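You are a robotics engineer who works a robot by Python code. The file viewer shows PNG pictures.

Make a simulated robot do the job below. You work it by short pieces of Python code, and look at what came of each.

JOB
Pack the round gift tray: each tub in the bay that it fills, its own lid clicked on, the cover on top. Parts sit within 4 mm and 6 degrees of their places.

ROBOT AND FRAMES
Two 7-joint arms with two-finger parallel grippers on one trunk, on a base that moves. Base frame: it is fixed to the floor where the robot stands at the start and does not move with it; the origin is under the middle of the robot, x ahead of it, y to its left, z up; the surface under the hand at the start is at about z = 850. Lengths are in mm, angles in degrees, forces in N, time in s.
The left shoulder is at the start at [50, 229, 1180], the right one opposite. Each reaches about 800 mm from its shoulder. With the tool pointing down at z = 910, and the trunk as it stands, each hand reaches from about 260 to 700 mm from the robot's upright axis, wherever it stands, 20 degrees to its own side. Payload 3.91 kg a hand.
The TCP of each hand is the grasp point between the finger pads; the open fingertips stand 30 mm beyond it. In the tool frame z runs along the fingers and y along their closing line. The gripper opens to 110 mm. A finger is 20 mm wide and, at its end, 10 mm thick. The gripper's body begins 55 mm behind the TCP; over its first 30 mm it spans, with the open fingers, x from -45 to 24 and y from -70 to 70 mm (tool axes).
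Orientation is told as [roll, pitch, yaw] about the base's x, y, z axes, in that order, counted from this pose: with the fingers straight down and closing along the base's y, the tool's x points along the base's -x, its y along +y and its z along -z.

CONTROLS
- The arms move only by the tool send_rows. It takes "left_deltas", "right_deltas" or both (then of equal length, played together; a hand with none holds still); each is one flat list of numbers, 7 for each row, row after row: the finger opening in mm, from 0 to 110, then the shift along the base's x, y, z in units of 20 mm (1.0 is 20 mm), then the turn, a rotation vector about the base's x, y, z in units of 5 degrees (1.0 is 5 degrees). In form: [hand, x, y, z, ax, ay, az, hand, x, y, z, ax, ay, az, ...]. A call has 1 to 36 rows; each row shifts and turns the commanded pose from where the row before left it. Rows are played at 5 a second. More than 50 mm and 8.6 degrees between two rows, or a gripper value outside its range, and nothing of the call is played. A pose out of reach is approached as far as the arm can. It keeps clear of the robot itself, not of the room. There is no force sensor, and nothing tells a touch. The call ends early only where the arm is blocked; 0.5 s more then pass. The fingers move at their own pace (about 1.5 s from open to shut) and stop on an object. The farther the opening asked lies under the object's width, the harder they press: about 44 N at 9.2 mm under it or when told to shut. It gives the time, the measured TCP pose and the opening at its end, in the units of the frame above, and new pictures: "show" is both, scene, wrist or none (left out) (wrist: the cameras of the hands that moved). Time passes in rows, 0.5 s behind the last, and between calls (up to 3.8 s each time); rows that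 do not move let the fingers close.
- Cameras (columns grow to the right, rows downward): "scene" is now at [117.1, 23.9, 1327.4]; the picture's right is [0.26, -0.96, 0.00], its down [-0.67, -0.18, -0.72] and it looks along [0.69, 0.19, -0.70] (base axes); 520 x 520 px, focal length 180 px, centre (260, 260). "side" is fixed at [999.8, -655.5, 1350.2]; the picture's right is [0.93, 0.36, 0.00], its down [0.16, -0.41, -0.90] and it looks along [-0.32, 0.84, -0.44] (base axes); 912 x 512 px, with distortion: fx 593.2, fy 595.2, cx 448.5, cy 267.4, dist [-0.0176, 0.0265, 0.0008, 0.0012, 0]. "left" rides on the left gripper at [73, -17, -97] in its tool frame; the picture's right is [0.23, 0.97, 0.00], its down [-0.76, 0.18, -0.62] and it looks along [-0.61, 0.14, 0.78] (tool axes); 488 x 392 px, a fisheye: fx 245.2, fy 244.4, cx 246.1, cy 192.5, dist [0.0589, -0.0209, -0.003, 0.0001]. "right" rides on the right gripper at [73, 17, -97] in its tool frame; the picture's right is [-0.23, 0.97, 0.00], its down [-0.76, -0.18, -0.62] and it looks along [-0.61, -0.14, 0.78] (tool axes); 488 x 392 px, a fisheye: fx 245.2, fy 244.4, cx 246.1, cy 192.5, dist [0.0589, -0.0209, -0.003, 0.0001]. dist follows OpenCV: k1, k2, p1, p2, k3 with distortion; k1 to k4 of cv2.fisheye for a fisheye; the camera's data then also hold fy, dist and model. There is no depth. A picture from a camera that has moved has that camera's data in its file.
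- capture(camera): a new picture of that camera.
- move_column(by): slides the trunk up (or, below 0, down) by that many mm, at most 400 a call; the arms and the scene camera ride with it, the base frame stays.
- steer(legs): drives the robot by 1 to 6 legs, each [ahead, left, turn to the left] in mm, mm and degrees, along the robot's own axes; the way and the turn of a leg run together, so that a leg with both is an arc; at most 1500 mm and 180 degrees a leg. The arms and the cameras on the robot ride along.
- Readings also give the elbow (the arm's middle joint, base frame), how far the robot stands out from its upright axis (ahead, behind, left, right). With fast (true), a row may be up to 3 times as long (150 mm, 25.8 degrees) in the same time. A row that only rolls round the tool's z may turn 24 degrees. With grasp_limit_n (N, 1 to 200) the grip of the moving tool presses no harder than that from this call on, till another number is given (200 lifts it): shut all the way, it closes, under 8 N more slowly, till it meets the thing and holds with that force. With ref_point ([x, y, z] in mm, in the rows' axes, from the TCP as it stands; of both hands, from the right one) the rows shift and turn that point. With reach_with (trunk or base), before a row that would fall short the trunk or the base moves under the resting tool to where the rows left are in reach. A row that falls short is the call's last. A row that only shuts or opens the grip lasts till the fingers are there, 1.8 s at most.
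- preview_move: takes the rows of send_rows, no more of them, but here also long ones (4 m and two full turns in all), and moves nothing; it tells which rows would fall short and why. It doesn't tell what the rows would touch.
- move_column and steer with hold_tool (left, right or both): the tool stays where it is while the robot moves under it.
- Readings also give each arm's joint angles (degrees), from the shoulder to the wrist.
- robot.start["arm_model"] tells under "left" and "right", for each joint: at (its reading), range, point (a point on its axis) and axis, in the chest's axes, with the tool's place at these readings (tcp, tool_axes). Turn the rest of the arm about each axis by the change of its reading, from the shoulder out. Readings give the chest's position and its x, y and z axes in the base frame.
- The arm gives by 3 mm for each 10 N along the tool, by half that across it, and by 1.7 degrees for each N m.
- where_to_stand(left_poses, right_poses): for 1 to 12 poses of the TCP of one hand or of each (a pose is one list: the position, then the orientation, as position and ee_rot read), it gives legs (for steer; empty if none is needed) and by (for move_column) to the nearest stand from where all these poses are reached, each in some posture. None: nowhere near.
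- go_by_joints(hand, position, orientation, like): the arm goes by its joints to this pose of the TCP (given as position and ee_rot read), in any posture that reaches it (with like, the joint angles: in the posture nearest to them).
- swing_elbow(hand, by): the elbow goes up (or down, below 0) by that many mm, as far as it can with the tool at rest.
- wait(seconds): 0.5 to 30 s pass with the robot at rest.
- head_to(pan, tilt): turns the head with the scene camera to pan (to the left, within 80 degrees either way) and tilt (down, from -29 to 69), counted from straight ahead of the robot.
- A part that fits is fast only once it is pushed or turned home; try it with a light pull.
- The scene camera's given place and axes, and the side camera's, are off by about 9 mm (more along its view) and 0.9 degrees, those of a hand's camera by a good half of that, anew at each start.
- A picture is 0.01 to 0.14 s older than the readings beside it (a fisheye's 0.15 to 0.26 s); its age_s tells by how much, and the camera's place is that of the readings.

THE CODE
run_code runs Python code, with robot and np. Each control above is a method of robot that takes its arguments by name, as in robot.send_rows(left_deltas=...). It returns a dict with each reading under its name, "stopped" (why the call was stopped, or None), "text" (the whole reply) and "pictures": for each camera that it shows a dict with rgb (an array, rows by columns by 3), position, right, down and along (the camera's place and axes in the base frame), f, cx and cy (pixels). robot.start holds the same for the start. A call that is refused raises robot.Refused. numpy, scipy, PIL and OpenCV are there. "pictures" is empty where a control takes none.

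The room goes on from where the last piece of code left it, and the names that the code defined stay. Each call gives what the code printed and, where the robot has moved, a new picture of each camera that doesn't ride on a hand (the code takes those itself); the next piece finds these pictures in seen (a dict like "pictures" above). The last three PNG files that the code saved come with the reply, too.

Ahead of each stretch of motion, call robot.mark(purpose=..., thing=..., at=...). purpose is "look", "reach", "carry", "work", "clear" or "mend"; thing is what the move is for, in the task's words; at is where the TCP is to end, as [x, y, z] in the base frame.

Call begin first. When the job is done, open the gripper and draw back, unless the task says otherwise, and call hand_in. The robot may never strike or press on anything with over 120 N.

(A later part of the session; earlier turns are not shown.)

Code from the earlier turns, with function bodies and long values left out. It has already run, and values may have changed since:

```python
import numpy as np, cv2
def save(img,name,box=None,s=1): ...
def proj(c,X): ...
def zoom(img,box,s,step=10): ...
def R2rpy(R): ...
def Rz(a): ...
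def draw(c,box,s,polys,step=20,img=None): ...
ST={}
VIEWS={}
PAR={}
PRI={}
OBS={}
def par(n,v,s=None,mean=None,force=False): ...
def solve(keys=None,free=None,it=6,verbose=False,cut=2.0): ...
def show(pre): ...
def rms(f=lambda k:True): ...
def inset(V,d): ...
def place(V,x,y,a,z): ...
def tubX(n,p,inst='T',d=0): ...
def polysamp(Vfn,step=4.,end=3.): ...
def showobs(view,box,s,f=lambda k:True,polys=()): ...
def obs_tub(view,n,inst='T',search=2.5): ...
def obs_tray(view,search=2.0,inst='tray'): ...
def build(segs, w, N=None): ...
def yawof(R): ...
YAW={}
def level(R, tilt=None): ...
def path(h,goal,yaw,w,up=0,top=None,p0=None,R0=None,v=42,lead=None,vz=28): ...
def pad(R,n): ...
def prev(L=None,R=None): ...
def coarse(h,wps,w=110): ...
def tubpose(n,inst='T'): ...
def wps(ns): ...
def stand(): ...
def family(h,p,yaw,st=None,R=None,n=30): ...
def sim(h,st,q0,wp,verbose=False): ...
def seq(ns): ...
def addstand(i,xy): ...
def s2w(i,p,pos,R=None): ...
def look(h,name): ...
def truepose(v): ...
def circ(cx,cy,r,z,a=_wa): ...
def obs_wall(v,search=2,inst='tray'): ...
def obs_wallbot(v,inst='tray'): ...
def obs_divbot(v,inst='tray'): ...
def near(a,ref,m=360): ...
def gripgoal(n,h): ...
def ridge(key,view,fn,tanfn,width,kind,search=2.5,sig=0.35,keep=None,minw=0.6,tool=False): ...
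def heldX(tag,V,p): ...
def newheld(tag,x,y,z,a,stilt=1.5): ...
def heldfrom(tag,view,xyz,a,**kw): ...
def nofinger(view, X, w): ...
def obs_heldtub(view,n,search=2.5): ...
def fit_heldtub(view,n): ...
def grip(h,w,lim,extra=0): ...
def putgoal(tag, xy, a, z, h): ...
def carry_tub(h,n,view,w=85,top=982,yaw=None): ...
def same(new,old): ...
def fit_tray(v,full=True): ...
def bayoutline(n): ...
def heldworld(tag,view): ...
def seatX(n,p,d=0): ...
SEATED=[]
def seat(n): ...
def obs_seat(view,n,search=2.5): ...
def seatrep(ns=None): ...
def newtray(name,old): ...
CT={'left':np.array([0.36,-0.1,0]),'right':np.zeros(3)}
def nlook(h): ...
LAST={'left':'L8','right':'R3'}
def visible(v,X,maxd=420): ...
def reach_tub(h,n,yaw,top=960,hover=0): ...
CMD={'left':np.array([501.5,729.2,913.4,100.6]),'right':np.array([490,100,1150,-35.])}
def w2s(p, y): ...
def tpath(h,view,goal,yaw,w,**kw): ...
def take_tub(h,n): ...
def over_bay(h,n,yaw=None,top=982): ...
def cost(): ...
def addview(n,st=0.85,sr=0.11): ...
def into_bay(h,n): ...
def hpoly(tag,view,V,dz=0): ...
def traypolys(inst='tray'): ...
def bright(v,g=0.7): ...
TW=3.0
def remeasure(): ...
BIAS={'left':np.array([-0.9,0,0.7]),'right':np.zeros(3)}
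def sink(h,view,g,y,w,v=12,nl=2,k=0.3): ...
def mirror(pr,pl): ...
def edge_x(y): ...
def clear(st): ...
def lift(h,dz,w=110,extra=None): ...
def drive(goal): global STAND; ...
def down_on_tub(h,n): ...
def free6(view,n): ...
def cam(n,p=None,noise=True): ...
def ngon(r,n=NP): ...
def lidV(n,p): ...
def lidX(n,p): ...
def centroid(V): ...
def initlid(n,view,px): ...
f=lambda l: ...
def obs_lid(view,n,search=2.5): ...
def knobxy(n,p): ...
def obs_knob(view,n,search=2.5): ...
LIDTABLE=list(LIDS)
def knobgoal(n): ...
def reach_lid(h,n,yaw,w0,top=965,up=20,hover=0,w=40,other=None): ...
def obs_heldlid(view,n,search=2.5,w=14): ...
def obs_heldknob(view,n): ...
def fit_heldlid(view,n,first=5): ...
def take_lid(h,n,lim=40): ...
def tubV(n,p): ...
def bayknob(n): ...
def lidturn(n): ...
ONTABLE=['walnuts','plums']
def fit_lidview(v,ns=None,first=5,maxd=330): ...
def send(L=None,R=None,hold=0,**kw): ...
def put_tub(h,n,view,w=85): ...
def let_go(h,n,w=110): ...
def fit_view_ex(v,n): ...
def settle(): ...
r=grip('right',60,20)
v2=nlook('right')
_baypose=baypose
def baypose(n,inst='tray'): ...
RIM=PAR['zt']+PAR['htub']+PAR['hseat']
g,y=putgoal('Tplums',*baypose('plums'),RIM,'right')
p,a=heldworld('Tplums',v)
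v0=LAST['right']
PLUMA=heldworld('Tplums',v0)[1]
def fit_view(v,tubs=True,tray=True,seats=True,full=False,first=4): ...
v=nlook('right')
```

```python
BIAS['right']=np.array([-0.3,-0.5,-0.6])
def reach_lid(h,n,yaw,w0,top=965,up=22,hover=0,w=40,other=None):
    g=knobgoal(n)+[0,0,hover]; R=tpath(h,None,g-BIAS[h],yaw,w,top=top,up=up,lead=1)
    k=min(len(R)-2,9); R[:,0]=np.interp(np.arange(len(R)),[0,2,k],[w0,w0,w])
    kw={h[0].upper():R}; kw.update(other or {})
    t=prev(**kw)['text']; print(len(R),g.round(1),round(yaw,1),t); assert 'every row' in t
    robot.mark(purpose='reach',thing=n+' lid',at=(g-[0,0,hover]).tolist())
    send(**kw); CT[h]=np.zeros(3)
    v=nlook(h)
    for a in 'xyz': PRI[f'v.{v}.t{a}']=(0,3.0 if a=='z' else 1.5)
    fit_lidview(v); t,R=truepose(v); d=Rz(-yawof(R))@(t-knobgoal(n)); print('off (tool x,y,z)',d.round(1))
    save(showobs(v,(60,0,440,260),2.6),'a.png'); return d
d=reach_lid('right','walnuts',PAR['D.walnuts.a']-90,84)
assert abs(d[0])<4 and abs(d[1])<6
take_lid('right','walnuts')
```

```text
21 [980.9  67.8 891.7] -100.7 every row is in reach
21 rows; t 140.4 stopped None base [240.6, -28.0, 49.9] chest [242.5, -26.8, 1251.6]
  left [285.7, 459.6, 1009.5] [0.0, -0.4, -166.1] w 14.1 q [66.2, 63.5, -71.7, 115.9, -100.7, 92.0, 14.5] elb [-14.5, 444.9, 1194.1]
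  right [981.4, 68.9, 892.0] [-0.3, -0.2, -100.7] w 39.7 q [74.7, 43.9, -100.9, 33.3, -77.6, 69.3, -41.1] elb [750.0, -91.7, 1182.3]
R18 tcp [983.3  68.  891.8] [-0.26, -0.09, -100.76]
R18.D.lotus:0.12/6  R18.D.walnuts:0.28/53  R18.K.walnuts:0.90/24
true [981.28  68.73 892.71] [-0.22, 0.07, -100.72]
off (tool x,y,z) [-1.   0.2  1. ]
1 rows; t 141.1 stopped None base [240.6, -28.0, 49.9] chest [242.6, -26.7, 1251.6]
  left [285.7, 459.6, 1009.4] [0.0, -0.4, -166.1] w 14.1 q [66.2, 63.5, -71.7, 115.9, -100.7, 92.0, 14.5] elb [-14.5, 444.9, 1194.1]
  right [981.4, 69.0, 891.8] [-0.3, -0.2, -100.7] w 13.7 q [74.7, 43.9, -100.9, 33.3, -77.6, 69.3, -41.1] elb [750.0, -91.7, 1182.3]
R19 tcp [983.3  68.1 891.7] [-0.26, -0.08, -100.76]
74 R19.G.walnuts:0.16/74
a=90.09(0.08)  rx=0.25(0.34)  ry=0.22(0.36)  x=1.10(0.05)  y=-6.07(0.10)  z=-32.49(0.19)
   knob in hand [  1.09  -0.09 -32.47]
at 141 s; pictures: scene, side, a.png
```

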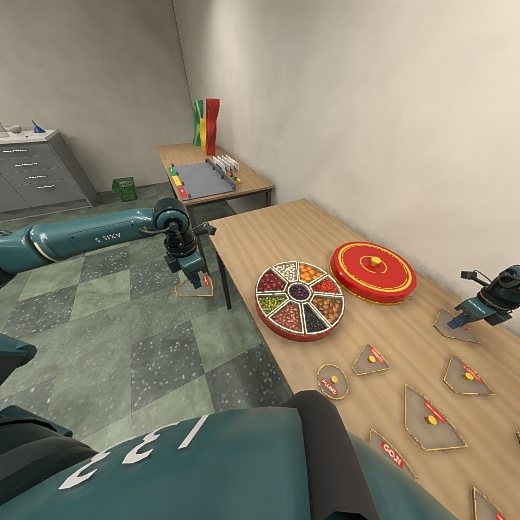

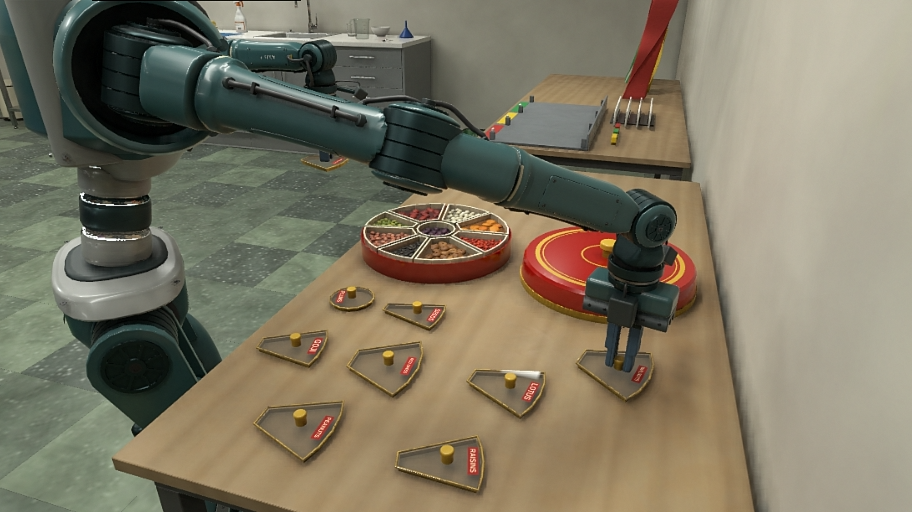

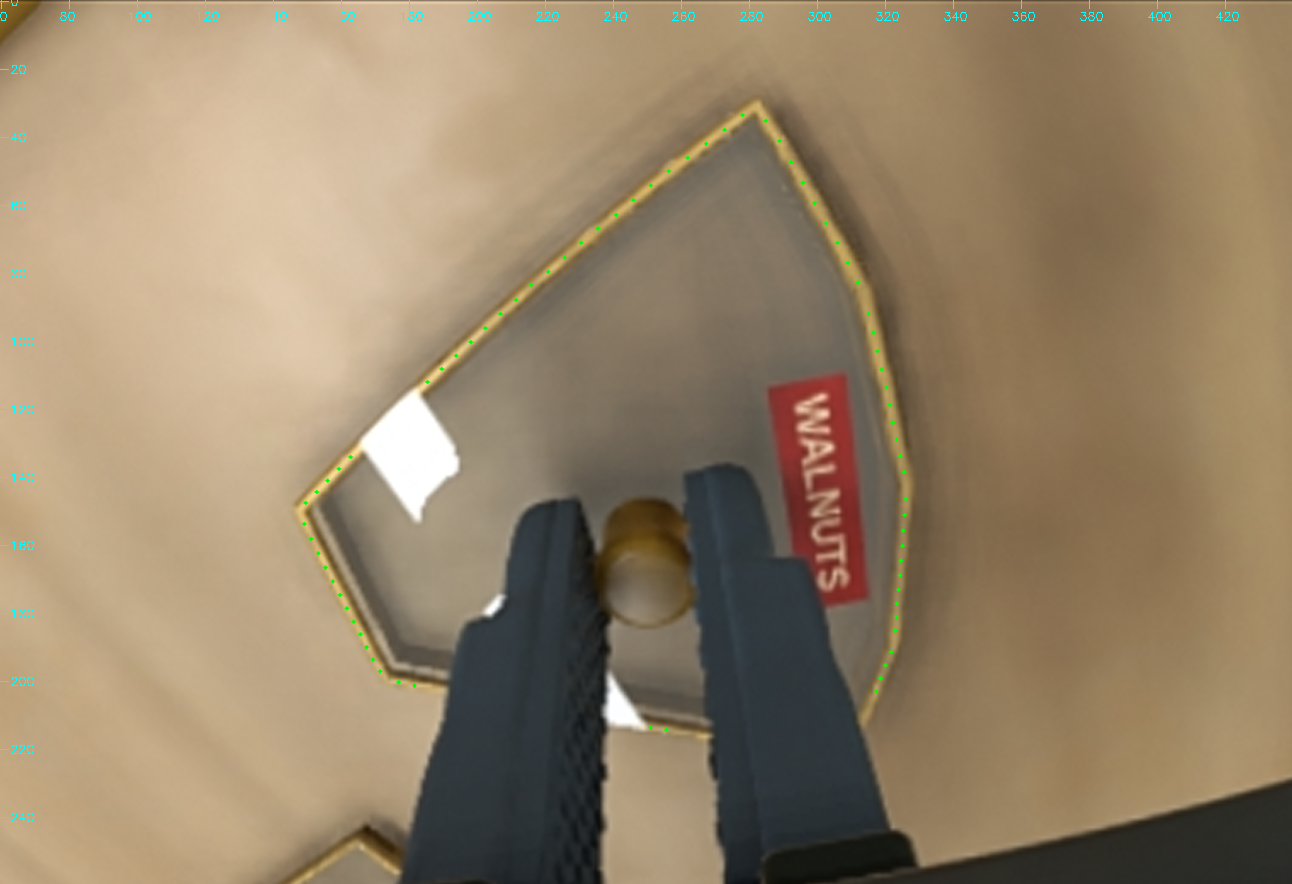

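```python
import inspect
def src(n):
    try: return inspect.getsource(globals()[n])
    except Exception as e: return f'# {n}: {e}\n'
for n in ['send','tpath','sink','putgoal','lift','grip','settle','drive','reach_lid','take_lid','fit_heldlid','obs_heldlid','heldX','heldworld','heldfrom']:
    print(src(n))
```

```text
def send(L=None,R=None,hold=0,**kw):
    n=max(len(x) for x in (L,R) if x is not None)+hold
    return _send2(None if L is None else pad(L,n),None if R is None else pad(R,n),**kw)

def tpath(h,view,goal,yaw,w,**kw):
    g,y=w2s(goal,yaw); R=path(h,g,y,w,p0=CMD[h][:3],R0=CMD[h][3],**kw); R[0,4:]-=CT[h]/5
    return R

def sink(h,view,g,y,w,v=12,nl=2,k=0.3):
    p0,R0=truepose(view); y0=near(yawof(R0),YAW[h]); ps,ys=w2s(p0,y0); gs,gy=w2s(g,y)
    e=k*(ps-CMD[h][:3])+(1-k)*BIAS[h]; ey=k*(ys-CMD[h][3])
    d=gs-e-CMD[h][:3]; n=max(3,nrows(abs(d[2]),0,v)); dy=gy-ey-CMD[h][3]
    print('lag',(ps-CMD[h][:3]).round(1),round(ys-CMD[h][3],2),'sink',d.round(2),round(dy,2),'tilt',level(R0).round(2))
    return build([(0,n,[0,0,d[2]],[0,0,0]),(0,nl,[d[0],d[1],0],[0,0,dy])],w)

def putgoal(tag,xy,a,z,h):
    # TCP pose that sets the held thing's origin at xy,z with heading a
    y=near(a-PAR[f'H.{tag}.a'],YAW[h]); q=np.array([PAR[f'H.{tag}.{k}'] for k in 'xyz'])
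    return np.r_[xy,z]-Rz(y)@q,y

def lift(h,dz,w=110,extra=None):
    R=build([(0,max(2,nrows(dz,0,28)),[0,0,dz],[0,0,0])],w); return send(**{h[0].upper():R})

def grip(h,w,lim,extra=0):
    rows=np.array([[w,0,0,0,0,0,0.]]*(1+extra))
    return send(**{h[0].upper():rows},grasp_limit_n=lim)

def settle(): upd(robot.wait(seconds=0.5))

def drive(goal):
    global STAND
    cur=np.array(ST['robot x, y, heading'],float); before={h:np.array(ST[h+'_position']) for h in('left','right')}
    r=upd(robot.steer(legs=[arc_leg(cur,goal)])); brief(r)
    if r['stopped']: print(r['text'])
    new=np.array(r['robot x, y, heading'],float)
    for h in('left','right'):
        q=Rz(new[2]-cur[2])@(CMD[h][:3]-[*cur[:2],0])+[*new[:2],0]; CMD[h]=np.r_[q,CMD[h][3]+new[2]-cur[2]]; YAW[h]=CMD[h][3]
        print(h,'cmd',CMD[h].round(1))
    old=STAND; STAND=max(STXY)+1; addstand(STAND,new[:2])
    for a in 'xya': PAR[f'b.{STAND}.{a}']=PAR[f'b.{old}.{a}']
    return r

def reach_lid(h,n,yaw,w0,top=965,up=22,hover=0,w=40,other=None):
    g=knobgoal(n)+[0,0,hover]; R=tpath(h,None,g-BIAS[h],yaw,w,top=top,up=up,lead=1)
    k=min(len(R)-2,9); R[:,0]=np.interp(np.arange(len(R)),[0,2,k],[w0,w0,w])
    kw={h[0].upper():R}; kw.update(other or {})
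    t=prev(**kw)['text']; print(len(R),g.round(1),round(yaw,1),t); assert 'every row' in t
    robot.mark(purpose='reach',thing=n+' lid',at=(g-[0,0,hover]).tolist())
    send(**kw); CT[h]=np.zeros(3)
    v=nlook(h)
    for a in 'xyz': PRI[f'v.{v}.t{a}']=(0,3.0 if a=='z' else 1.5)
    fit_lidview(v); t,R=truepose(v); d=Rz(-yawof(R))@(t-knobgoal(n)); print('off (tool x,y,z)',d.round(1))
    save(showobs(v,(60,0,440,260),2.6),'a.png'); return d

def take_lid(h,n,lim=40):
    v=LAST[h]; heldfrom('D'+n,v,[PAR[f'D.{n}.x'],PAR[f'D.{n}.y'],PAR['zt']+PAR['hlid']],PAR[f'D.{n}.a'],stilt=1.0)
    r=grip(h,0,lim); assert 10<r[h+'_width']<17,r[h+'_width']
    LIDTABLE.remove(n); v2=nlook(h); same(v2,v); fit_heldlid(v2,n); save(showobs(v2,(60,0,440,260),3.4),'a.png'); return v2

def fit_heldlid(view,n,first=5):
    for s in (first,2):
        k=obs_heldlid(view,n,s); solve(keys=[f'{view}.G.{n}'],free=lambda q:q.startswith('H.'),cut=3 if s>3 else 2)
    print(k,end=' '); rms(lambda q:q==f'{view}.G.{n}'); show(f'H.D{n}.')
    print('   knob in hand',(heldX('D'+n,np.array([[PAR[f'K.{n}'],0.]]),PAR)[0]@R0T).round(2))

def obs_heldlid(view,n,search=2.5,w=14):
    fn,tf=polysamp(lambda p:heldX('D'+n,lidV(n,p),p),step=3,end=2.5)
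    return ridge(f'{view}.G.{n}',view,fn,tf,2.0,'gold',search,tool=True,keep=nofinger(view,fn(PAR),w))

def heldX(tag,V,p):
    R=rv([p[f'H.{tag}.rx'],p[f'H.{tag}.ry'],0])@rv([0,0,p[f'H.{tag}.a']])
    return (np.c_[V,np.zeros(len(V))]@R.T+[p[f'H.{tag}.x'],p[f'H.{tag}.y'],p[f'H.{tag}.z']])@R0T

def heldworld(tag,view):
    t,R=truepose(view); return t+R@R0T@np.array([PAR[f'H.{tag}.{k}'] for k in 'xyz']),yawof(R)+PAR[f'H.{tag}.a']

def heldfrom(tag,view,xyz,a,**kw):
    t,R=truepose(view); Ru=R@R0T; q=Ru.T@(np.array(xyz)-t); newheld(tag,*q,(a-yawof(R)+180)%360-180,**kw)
at 141 s; pictures: none, as the robot has not moved
```

```python
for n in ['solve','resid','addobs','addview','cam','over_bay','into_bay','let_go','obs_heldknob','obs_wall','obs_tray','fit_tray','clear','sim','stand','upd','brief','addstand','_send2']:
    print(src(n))
print(CMD,YAW,CT,BIAS,LAST,SEATED,LIDTABLE)
show('B.'); show('K.'); show('H.D')
print({k:round(v,2) for k,v in PAR.items() if '.' not in k})
```

```text
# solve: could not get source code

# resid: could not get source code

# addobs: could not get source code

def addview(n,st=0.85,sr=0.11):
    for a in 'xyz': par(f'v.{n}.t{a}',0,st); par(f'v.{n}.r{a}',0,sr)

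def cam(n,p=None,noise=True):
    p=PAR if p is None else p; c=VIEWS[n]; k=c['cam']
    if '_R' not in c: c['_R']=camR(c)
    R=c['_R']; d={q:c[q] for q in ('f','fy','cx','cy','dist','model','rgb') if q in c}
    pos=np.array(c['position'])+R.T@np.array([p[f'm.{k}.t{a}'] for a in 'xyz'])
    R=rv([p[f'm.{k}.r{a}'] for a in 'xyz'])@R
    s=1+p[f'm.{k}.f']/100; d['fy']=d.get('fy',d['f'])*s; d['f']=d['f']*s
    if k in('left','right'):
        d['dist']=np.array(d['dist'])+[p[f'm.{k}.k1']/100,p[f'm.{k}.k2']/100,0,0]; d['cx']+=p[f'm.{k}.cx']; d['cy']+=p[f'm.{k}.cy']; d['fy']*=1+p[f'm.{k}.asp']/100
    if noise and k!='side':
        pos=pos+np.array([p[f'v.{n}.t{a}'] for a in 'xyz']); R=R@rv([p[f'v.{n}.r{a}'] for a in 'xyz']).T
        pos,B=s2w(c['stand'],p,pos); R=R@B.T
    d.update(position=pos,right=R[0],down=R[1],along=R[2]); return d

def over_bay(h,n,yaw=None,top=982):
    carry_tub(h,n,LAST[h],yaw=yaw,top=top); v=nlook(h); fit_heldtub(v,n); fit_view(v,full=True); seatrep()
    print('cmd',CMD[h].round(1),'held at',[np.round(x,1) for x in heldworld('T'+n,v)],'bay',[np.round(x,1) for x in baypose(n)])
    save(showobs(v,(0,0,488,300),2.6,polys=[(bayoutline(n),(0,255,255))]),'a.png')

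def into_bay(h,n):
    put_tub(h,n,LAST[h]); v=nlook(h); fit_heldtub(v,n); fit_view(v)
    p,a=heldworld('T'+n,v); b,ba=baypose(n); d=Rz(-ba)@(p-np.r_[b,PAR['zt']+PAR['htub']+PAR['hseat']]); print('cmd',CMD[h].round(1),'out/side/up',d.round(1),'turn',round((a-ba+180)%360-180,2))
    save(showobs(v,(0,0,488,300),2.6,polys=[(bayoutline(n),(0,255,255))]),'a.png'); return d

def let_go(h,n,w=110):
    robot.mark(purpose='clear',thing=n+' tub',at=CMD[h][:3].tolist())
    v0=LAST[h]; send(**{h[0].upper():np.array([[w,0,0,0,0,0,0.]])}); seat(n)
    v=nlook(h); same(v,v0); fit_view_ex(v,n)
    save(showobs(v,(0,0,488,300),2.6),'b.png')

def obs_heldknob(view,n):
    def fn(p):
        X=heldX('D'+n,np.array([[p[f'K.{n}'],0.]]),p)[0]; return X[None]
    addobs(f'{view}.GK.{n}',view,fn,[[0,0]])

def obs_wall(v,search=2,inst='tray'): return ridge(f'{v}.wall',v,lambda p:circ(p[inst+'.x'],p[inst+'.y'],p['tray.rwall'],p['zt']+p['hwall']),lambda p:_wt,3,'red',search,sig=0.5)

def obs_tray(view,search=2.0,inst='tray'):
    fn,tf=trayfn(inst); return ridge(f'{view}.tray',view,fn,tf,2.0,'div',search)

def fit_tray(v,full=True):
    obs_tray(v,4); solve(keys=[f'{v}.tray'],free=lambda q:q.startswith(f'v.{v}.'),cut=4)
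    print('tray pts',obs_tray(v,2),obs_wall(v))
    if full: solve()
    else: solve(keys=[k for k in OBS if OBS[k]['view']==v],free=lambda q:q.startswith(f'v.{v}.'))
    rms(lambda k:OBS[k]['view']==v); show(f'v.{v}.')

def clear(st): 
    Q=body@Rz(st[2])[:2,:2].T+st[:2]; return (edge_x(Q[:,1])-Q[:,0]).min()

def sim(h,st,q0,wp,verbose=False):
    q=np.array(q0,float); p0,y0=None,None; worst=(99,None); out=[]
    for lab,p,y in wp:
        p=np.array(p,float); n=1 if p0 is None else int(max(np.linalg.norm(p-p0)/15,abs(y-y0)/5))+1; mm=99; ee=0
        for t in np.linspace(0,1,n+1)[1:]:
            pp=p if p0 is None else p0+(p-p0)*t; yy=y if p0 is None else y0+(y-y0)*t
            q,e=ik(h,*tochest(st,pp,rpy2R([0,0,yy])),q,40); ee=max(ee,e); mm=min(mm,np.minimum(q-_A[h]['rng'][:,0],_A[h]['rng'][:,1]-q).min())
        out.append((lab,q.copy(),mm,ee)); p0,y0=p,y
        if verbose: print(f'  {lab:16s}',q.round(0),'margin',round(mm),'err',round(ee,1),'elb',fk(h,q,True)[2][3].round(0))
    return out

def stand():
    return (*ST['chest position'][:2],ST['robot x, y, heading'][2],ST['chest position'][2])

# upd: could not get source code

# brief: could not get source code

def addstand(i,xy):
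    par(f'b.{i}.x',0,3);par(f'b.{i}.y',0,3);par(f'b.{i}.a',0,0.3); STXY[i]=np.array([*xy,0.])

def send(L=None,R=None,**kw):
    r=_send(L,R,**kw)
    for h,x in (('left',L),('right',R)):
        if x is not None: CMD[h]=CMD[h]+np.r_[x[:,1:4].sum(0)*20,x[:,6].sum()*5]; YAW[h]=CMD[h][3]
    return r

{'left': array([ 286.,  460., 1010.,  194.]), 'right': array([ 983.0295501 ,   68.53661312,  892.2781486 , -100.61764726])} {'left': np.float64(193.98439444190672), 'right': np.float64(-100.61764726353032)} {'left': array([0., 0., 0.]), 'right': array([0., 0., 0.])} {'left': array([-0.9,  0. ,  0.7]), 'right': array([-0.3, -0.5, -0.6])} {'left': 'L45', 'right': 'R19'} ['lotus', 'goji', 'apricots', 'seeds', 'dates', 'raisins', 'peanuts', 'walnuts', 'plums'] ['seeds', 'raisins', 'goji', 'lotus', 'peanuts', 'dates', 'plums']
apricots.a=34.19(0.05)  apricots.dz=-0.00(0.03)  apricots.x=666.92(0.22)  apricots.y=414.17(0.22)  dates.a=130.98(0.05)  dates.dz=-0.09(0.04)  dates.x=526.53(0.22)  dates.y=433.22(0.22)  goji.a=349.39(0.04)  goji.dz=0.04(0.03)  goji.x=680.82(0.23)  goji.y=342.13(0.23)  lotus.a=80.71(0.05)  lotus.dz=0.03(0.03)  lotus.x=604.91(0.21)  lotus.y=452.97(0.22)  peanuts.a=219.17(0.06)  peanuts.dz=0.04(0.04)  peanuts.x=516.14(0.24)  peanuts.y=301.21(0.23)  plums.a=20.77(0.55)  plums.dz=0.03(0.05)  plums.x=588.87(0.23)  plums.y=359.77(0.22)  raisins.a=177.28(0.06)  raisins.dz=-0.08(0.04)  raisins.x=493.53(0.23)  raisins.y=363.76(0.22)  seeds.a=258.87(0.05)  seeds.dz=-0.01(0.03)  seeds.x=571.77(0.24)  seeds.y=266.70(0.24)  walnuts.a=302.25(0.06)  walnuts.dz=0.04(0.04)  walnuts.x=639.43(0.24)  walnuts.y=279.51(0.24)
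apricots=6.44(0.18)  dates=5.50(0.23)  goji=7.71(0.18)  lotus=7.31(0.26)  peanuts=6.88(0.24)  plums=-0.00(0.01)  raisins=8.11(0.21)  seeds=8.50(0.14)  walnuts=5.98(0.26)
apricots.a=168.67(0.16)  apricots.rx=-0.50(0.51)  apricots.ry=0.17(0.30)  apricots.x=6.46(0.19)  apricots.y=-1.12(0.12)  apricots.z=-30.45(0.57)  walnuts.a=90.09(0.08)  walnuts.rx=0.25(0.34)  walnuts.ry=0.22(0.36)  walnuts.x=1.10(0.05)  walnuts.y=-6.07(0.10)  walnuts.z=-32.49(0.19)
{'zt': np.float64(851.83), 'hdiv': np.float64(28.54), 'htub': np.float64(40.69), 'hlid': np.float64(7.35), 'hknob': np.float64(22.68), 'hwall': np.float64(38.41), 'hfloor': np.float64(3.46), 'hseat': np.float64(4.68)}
at 141 s; pictures: none, as the robot has not moved
```

```python
c=robot.capture(camera='side')['pictures']['side']; save(c['rgb'],'a.png')
c=robot.capture(camera='scene')['pictures']['scene']; save(cv2.resize(c['rgb'],None,fx=2,fy=2,interpolation=cv2.INTER_CUBIC),'b.png')
save(showobs('R19',(60,0,440,260),3.0),'c.png')
print(ST['text'])
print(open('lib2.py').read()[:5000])
```

```text
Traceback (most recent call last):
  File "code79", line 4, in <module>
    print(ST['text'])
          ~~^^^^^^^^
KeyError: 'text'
at 141 s; pictures: a.png, b.png, c.png
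```

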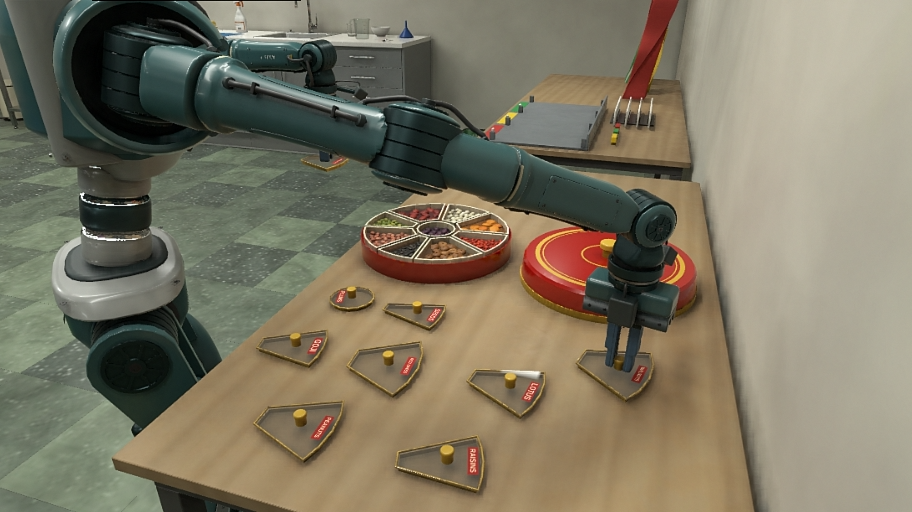

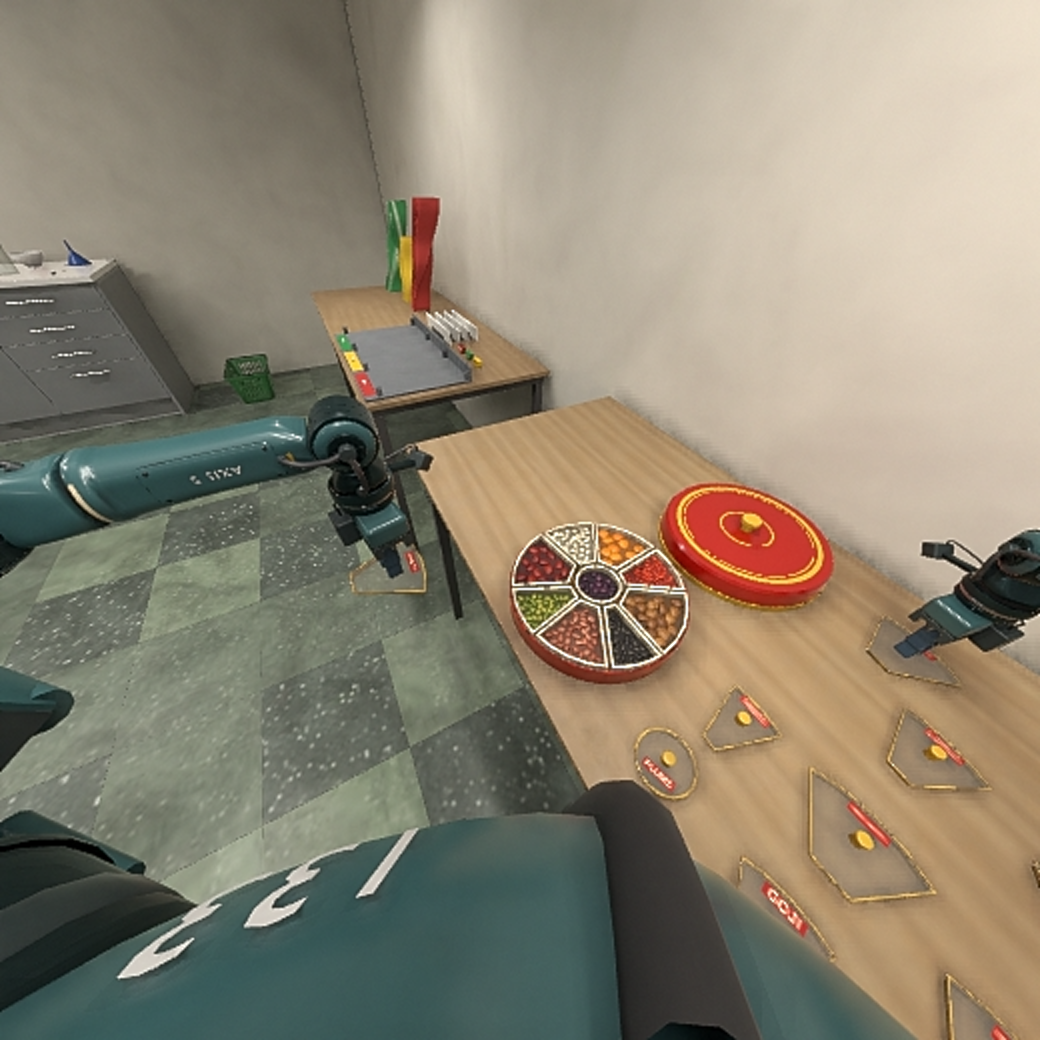

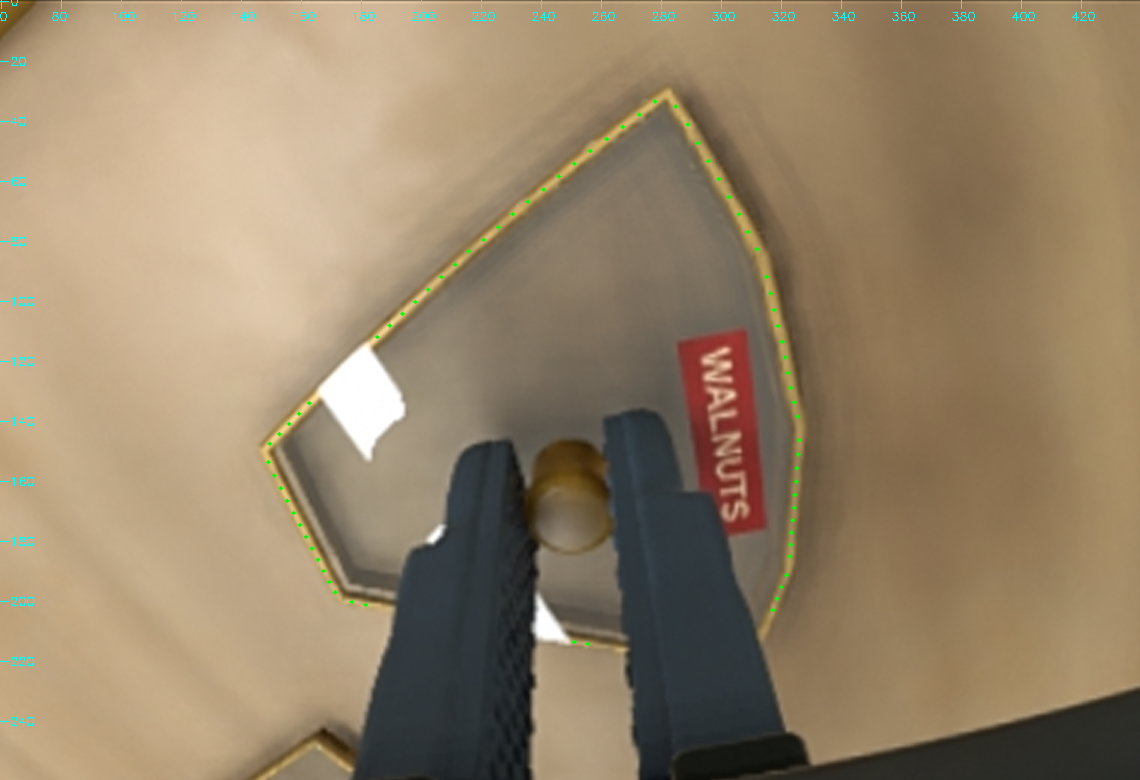

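```python
LIDDED=[]
par('hon',2.3,2.0)
def rimz(p=None): p=p or PAR; return p['zt']+p['htub']+p['hseat']
def onX(n,p): return place(lidV(n,p),p[f'B.{n}.x'],p[f'B.{n}.y'],p[f'B.{n}.a'],rimz(p)+p[f'B.{n}.dz']+p['hon'])
def lidmask(view,X,held,margin=4.0,inside=True):
    # True for world points that are seen clear of the held lid and the fingers
    c=cam(view); uv=proj(c,X); ok=np.ones(len(X),bool)
    t,R=truepose(view); ok&=nofinger(view,(X-t)@R,VIEWS[view].get('w',14))
    if held:
        for dz in (0,-7.3):
            V=lidV(held,PAR) if dz==0 else inset(lidV(held,PAR),2.5)
            P=hpoly('D'+held,view,V,dz); Q=np.vstack([np.linspace(P[i],P[i+1],8)[:-1] for i in range(len(P)-1)])
            C=proj(c,Q).astype(np.float32).reshape(-1,1,2)
            d=np.array([cv2.pointPolygonTest(C,(float(u),float(v)),True) for u,v in uv])
            ok&=(d<-margin) if inside else (np.abs(d)>margin)
    return ok
def obs_rim(view,n,search,held,inside=True):
    if n in LIDDED:
        fn,tf=polysamp(lambda p:onX(n,p)); return ridge(f'{view}.B.{n}',view,fn,tf,2.0,'gold',search,sig=0.45,keep=lidmask(view,fn(PAR),held))
    fn,tf=polysamp(lambda p:seatX(n,p,TW/2)); return ridge(f'{view}.B.{n}',view,fn,tf,TW,'white',search,keep=lidmask(view,fn(PAR),held,inside=inside))
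def fit_over(v,held,target=None,first=4,skip=(),full=False):
    def allobs(s):
        for n in SEATED:
            if n not in skip and visible(v,seatX(n,PAR)): obs_rim(v,n,s,held,inside=(n!=target))
        return [k for k in OBS if OBS[k]['view']==v and not OBS[k]['tool']]
    ks=allobs(first); solve(keys=ks,free=lambda q:q.startswith(f'v.{v}.'),cut=3)
    ks=allobs(2)
    if full: solve(it=3)
    else: solve(keys=[k for k in OBS if OBS[k]['view']==v or '.B.' in k],free=lambda q:q.startswith(f'v.{v}.') or q[:2]=='B.' or q=='hon',it=3)
    rms(lambda k:OBS[k]['view']==v); t,R=truepose(v); print('true',t.round(2),R2rpy(R).round(2).tolist())
def lidgoal(h,n,z): return putgoal('D'+n,[PAR[f'B.{n}.x'],PAR[f'B.{n}.y']],PAR[f'B.{n}.a'],z,h)
def lidoff(v,n):
    p,a=heldworld('D'+n,v); ba=PAR[f'B.{n}.a']; d=Rz(-ba)@(p-[PAR[f'B.{n}.x'],PAR[f'B.{n}.y'],rimz()]); t,R=truepose(v)
    X=hpoly('D'+n,v,lidV(n,PAR))
    m=22.5 if n=='plums' else 360
    print(n,'lid vs tub: out/side/up',d.round(2),'turn',round((a-ba+m/2)%m-m/2,2),'ridge z range',(X[:,2].min()-rimz()).round(1),(X[:,2].max()-rimz()).round(1)); return d
HOVER=12.0
def carry_lid(h,n,yaw,top=967,up=28,other=None,go=True):
    y0=YAW[h]; YAW[h]=yaw; g,y=lidgoal(h,n,rimz()+HOVER); YAW[h]=y0
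    R=tpath(h,None,g-BIAS[h],y,0,top=top,up=up,lead=2)
    kw={h[0].upper():R}; kw.update(other or {})
    t=prev(**kw)['text']; print(len(R),g.round(1),round(y,1),t); assert 'every row' in t
    if not go: return R
    robot.mark(purpose='carry',thing=n+' lid',at=(g-[0,0,HOVER-2.3]).tolist())
    send(**kw); CT[h]=np.zeros(3); settle()
def look_over(h,n):
    v=nlook(h); fit_heldlid(v,n,3)
    for a in 'xyz': PRI[f'v.{v}.t{a}']=(0,1.5)
    fit_over(v,n,n); lidoff(v,n)
    save(showobs(v,(60,0,440,260),3.2),'a.png'); return v
R=carry_lid('right','walnuts',-148,go=False)
P=CMD['right'][:3]+np.cumsum(R[:,1:4],0)*20; print(np.c_[P,CMD['right'][3]+np.cumsum(R[:,6])*5].round(1))
```

```text
14 [643.6 274.9 941.7] -147.8 every row is in reach
[[ 983.    68.5  903.2 -100.6]
 [ 983.    68.5  929.6 -100.6]
 [ 972.8   74.8  956.1 -102. ]
 [ 946.2   91.1  967.  -105.8]
 [ 913.2  111.4  967.  -110.4]
 [ 880.2  131.6  967.  -115. ]
 [ 847.3  151.8  967.  -119.6]
 [ 814.3  172.   967.  -124.2]
 [ 781.3  192.2  967.  -128.8]
 [ 748.4  212.4  967.  -133.4]
 [ 715.4  232.6  967.  -138. ]
 [ 682.4  252.9  967.  -142.7]
 [ 655.8  269.2  954.6 -146.4]
 [ 645.6  275.5  942.3 -147.8]]
at 141 s; pictures: scene, side
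```

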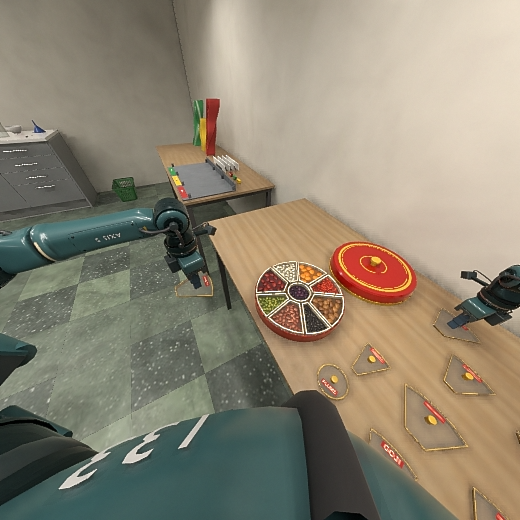

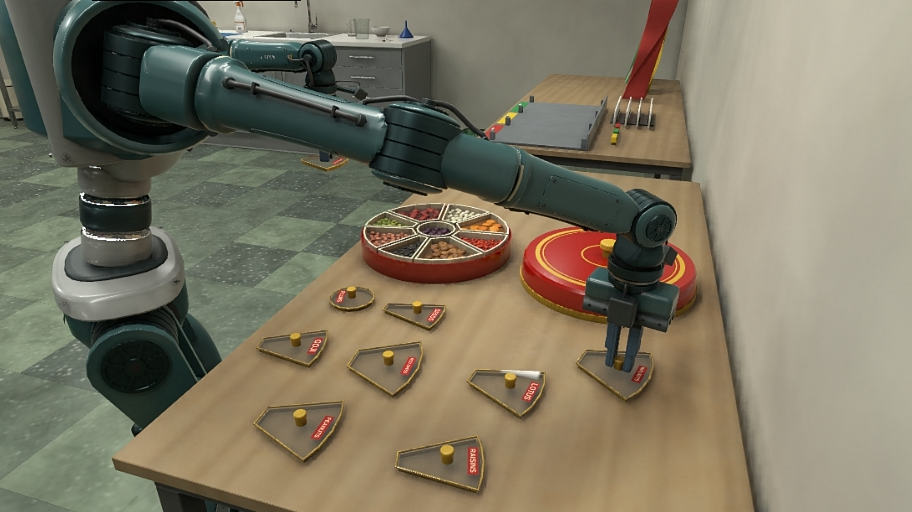

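```python
HOVER=13.5
carry_lid('right','walnuts',-148)
v=look_over('right','walnuts'); print(CMD['right'].round(2), ST['right_position'])
```

```text
14 [643.6 274.9 943.2] -147.8 every row is in reach
14 rows; t 144.4 stopped None base [240.6, -28.0, 49.9] chest [242.2, -26.3, 1250.1]
  left [285.8, 459.5, 1009.5] [0.0, -0.4, -166.2] w 14.1 q [66.3, 63.5, -71.7, 116.0, -100.6, 92.1, 14.5] elb [-13.5, 444.7, 1192.7]
  right [645.0, 275.2, 942.8] [-0.4, 0.1, -147.9] w 13.6 q [88.7, 26.8, -109.7, 87.7, -90.3, 69.3, 78.9] elb [724.2, 4.6, 1238.3]
R20 tcp [644.9 275.1 944.5] [-0.32, 0.03, -147.75]
66 R20.G.walnuts:0.31/66
a=90.15(0.09)  rx=0.29(0.41)  ry=-0.18(0.40)  x=0.98(0.06)  y=-5.79(0.12)  z=-32.74(0.22)
   knob in hand [  0.96   0.19 -32.71]
R20.G.walnuts:0.31/66  R20.B.lotus:0.20/37  R20.B.goji:0.07/46  R20.B.apricots:0.08/37  R20.B.seeds:0.23/5  R20.B.dates:0.17/69  R20.B.raisins:0.08/32  R20.B.peanuts:0.12/18  R20.B.plums:0.09/43
true [643.25 275.2  943.28] [-0.2, 0.1, -147.62]
walnuts lid vs tub: out/side/up [-0.22  0.   13.35] turn 0.28 ridge z range 13.2 13.5
[ 645.59  275.47  943.8  -147.8 ] [644.9, 275.2, 943.0]
at 145 s; pictures: scene, side, a.png
```

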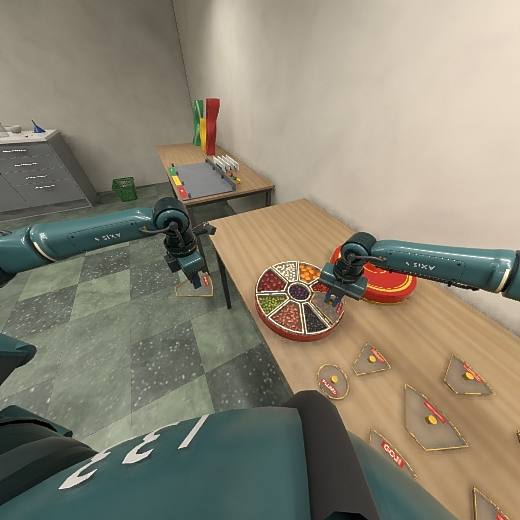

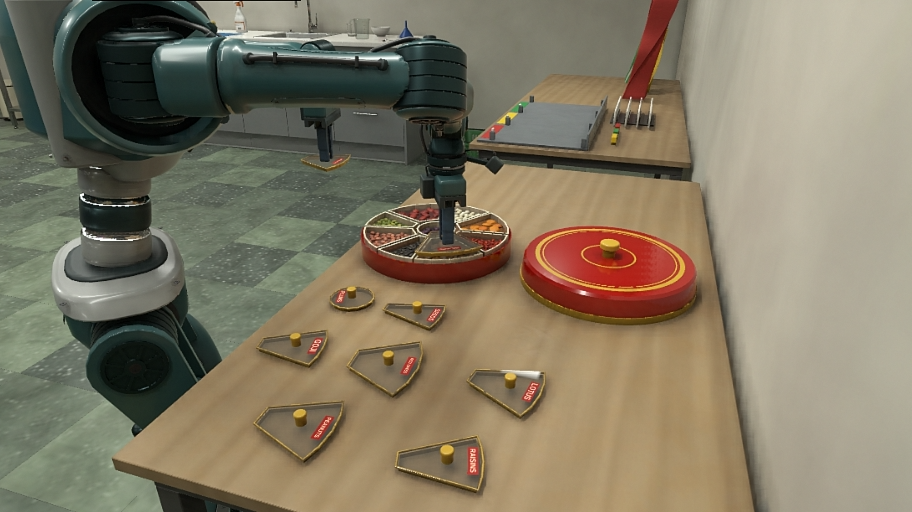

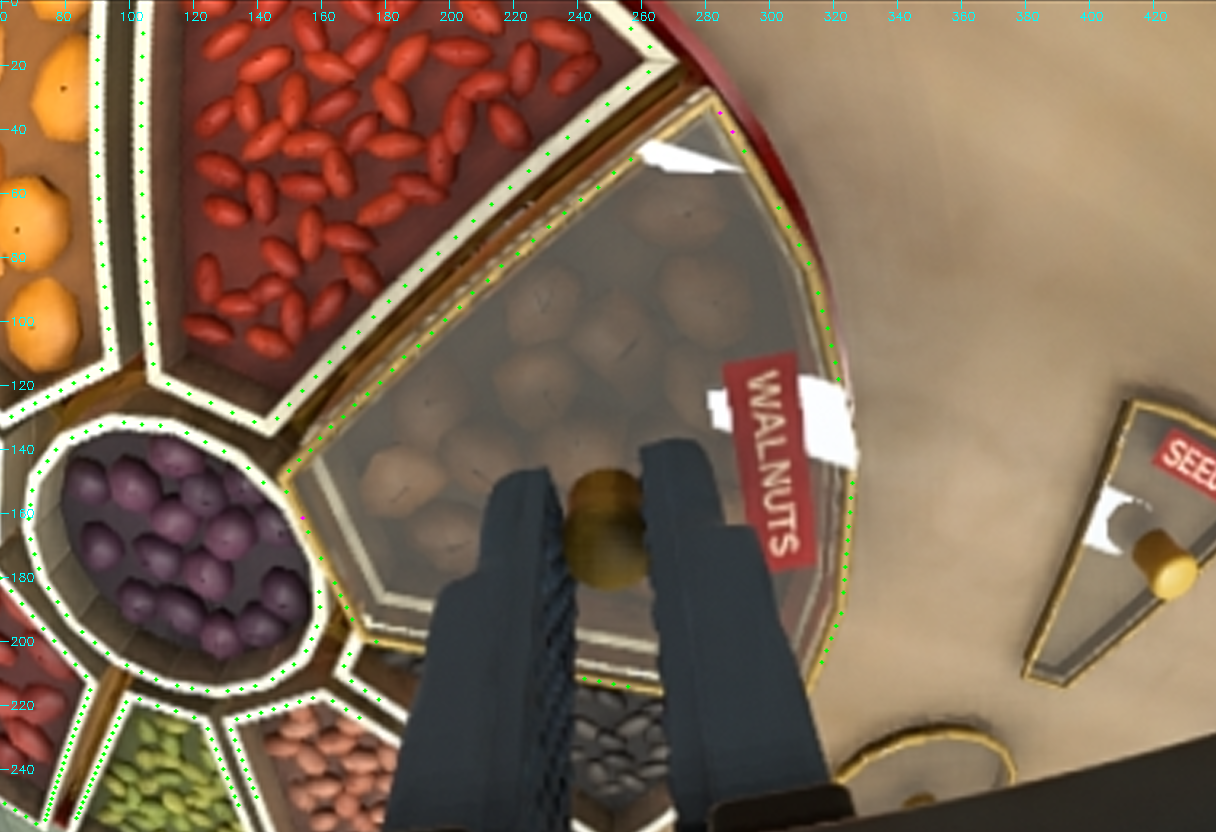

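```python
def press_lid(h,n,extra=7.0):
    v=LAST[h]; g,y=lidgoal(h,n,rimz()+PAR['hon']); t,R0=truepose(v)
    d=g-t; dy=y-near(yawof(R0),YAW[h]); global SEATCMD
    SEATCMD=CMD[h][:3]+d
    print('shift',d.round(2),round(dy,2))
    dz=d[2]-extra; R=build([(0,5,[0,0,dz],[0,0,0]),(0,1,[d[0],d[1],0],[0,0,dy])],0)
    robot.mark(purpose='work',thing=n+' lid',at=g.tolist())
    r=send(**{h[0].upper():R}); settle()
    print('cmd',CMD[h].round(1),'reads',ST[h+'_position'])
def check(h,n,skip=True):
    v=nlook(h); fit_heldlid(v,n,3)
    for a in 'xyz': PRI[f'v.{v}.t{a}']=(0,2.5)
    fit_over(v,n,None,skip=(n,)); d=lidoff(v,n); return v,d
press_lid('right','walnuts')
v,d=check('right','walnuts'); save(showobs(v,(60,0,440,260),3.2),'a.png')
```

```text
shift [  0.09  -0.08 -11.03] -0.28
5 rows; t 146.1 stopped None base [240.6, -28.0, 49.9] chest [242.6, -26.4, 1250.4]
  left [285.9, 457.8, 1008.9] [0.0, -0.4, -166.1] w 14.1 q [66.3, 63.5, -71.7, 115.9, -100.7, 92.0, 14.5] elb [-13.5, 444.7, 1192.7]
  right [644.3, 275.0, 931.7] [-0.4, 0.2, -148.2] w 13.6 q [87.4, 26.4, -110.0, 86.6, -91.2, 68.4, 79.1] elb [727.5, 5.0, 1232.0]
cmd [ 645.7  275.4  925.8 -148.1] reads [644.3, 275.0, 931.7]
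R21 tcp [645.3 274.8 933.2] [-0.29, 0.3, -148.15]
56 R21.G.walnuts:0.26/56
a=89.95(0.09)  rx=0.56(0.34)  ry=0.32(0.33)  x=1.25(0.06)  y=-5.97(0.10)  z=-32.65(0.19)
   knob in hand [ 1.26e+00  1.00e-02 -3.26e+01]
R21.G.walnuts:0.26/56  R21.B.lotus:0.19/31  R21.B.goji:0.06/46  R21.B.apricots:0.07/34  R21.B.seeds:0.18/12  R21.B.dates:0.15/55  R21.B.raisins:0.08/22  R21.B.peanuts:0.10/15  R21.B.plums:0.10/48
true [643.41 275.08 932.44] [-0.27, 0.28, -148.1]
walnuts lid vs tub: out/side/up [-0.27 -0.05  2.61] turn -0.39 ridge z range 2.1 3.4
at 147 s; pictures: scene, side, a.png
```

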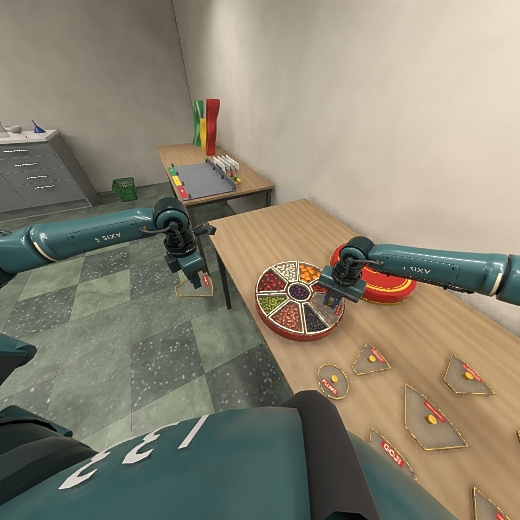

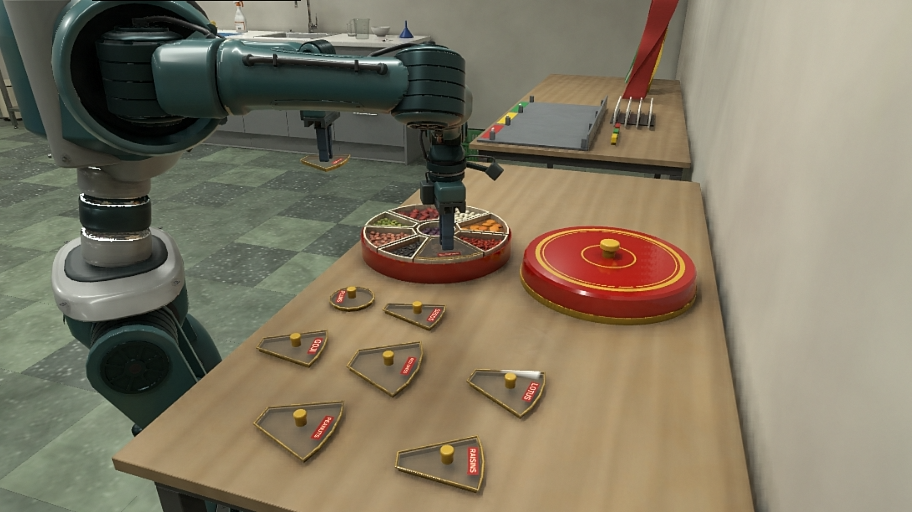

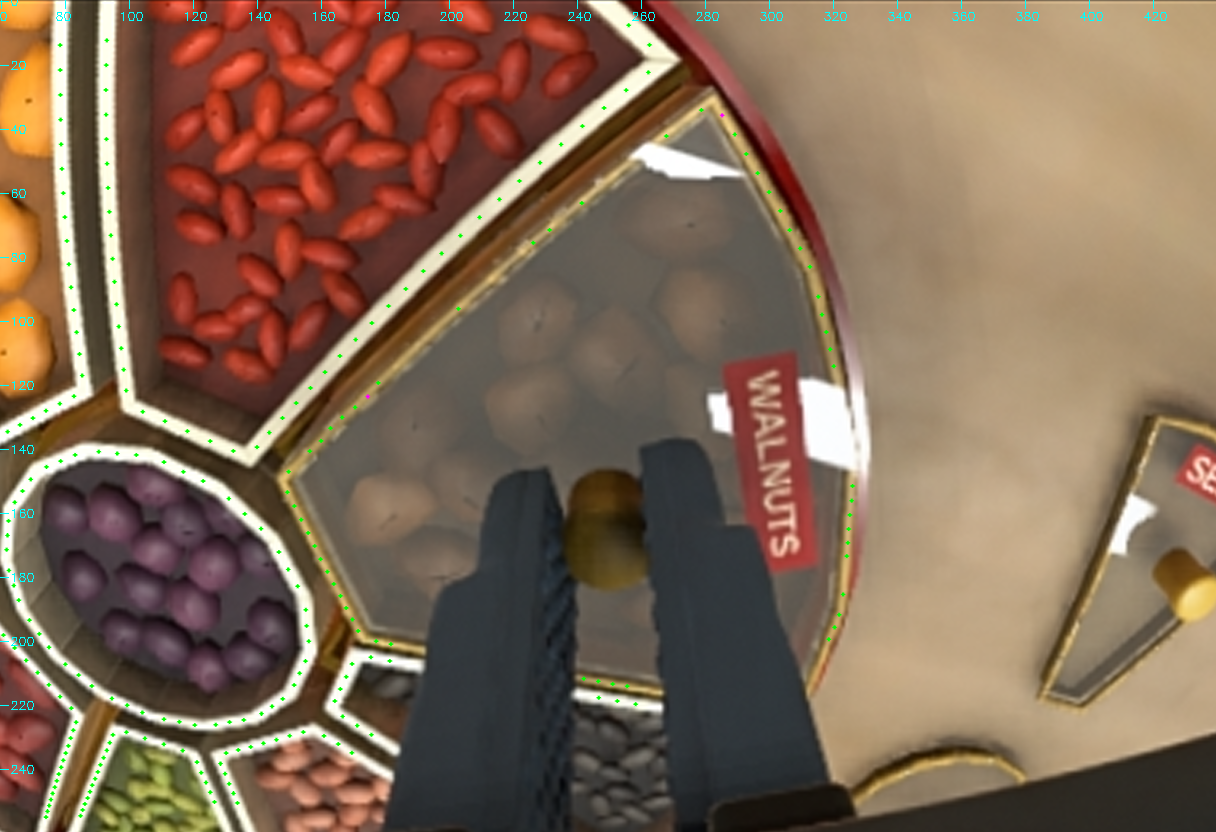

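```python
def pull_lid(h,n,up=5.0):
    dz=SEATCMD[2]+up-CMD[h][2]
    send(**{h[0].upper():build([(0,3,[0,0,dz],[0,0,0])],0)}); settle()
    print('cmd',CMD[h].round(1),'reads',ST[h+'_position'])
pull_lid('right','walnuts')
v,d=check('right','walnuts')
box=(120,10,350,240)
save(np.hstack([zoom(VIEWS['R21']['rgb'],box,3.2) if False else draw(cam('R21'),box,3.2,[],step=20),draw(cam(v),box,3.2,[],step=20)]),'a.png')
```

```text
3 rows; t 147.6 stopped None base [240.6, -28.0, 49.9] chest [242.4, -25.4, 1248.8]
  left [285.8, 459.8, 1008.8] [0.0, -0.4, -166.1] w 14.1 q [66.4, 63.5, -71.6, 116.0, -100.6, 92.1, 14.6] elb [-13.5, 444.7, 1192.7]
  right [644.8, 273.1, 935.6] [-0.2, 0.0, -148.2] w 13.6 q [88.0, 26.7, -109.7, 87.2, -90.9, 69.0, 79.2] elb [725.6, 5.4, 1233.9]
cmd [ 645.7  275.4  937.8 -148.1] reads [645.0, 273.3, 935.7]
R22 tcp [645.9 274.4 938. ] [-0.15, -0.07, -148.24]
54 R22.G.walnuts:0.29/54
a=89.96(0.09)  rx=0.26(0.46)  ry=-0.63(0.44)  x=1.21(0.06)  y=-5.85(0.13)  z=-32.57(0.20)
   knob in hand [  1.22   0.13 -32.54]
R22.G.walnuts:0.29/54  R22.B.lotus:0.23/32  R22.B.goji:0.08/46  R22.B.apricots:0.07/36  R22.B.seeds:0.18/6  R22.B.dates:0.16/61  R22.B.raisins:0.08/27  R22.B.peanuts:0.16/16  R22.B.plums:0.10/48
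true [643.73 274.78 936.94] [-0.18, 0.03, -148.09]
walnuts lid vs tub: out/side/up [ 0.33 -0.04  7.18] turn -0.37 ridge z range 6.6 7.9
at 148 s; pictures: scene, side, a.png
```

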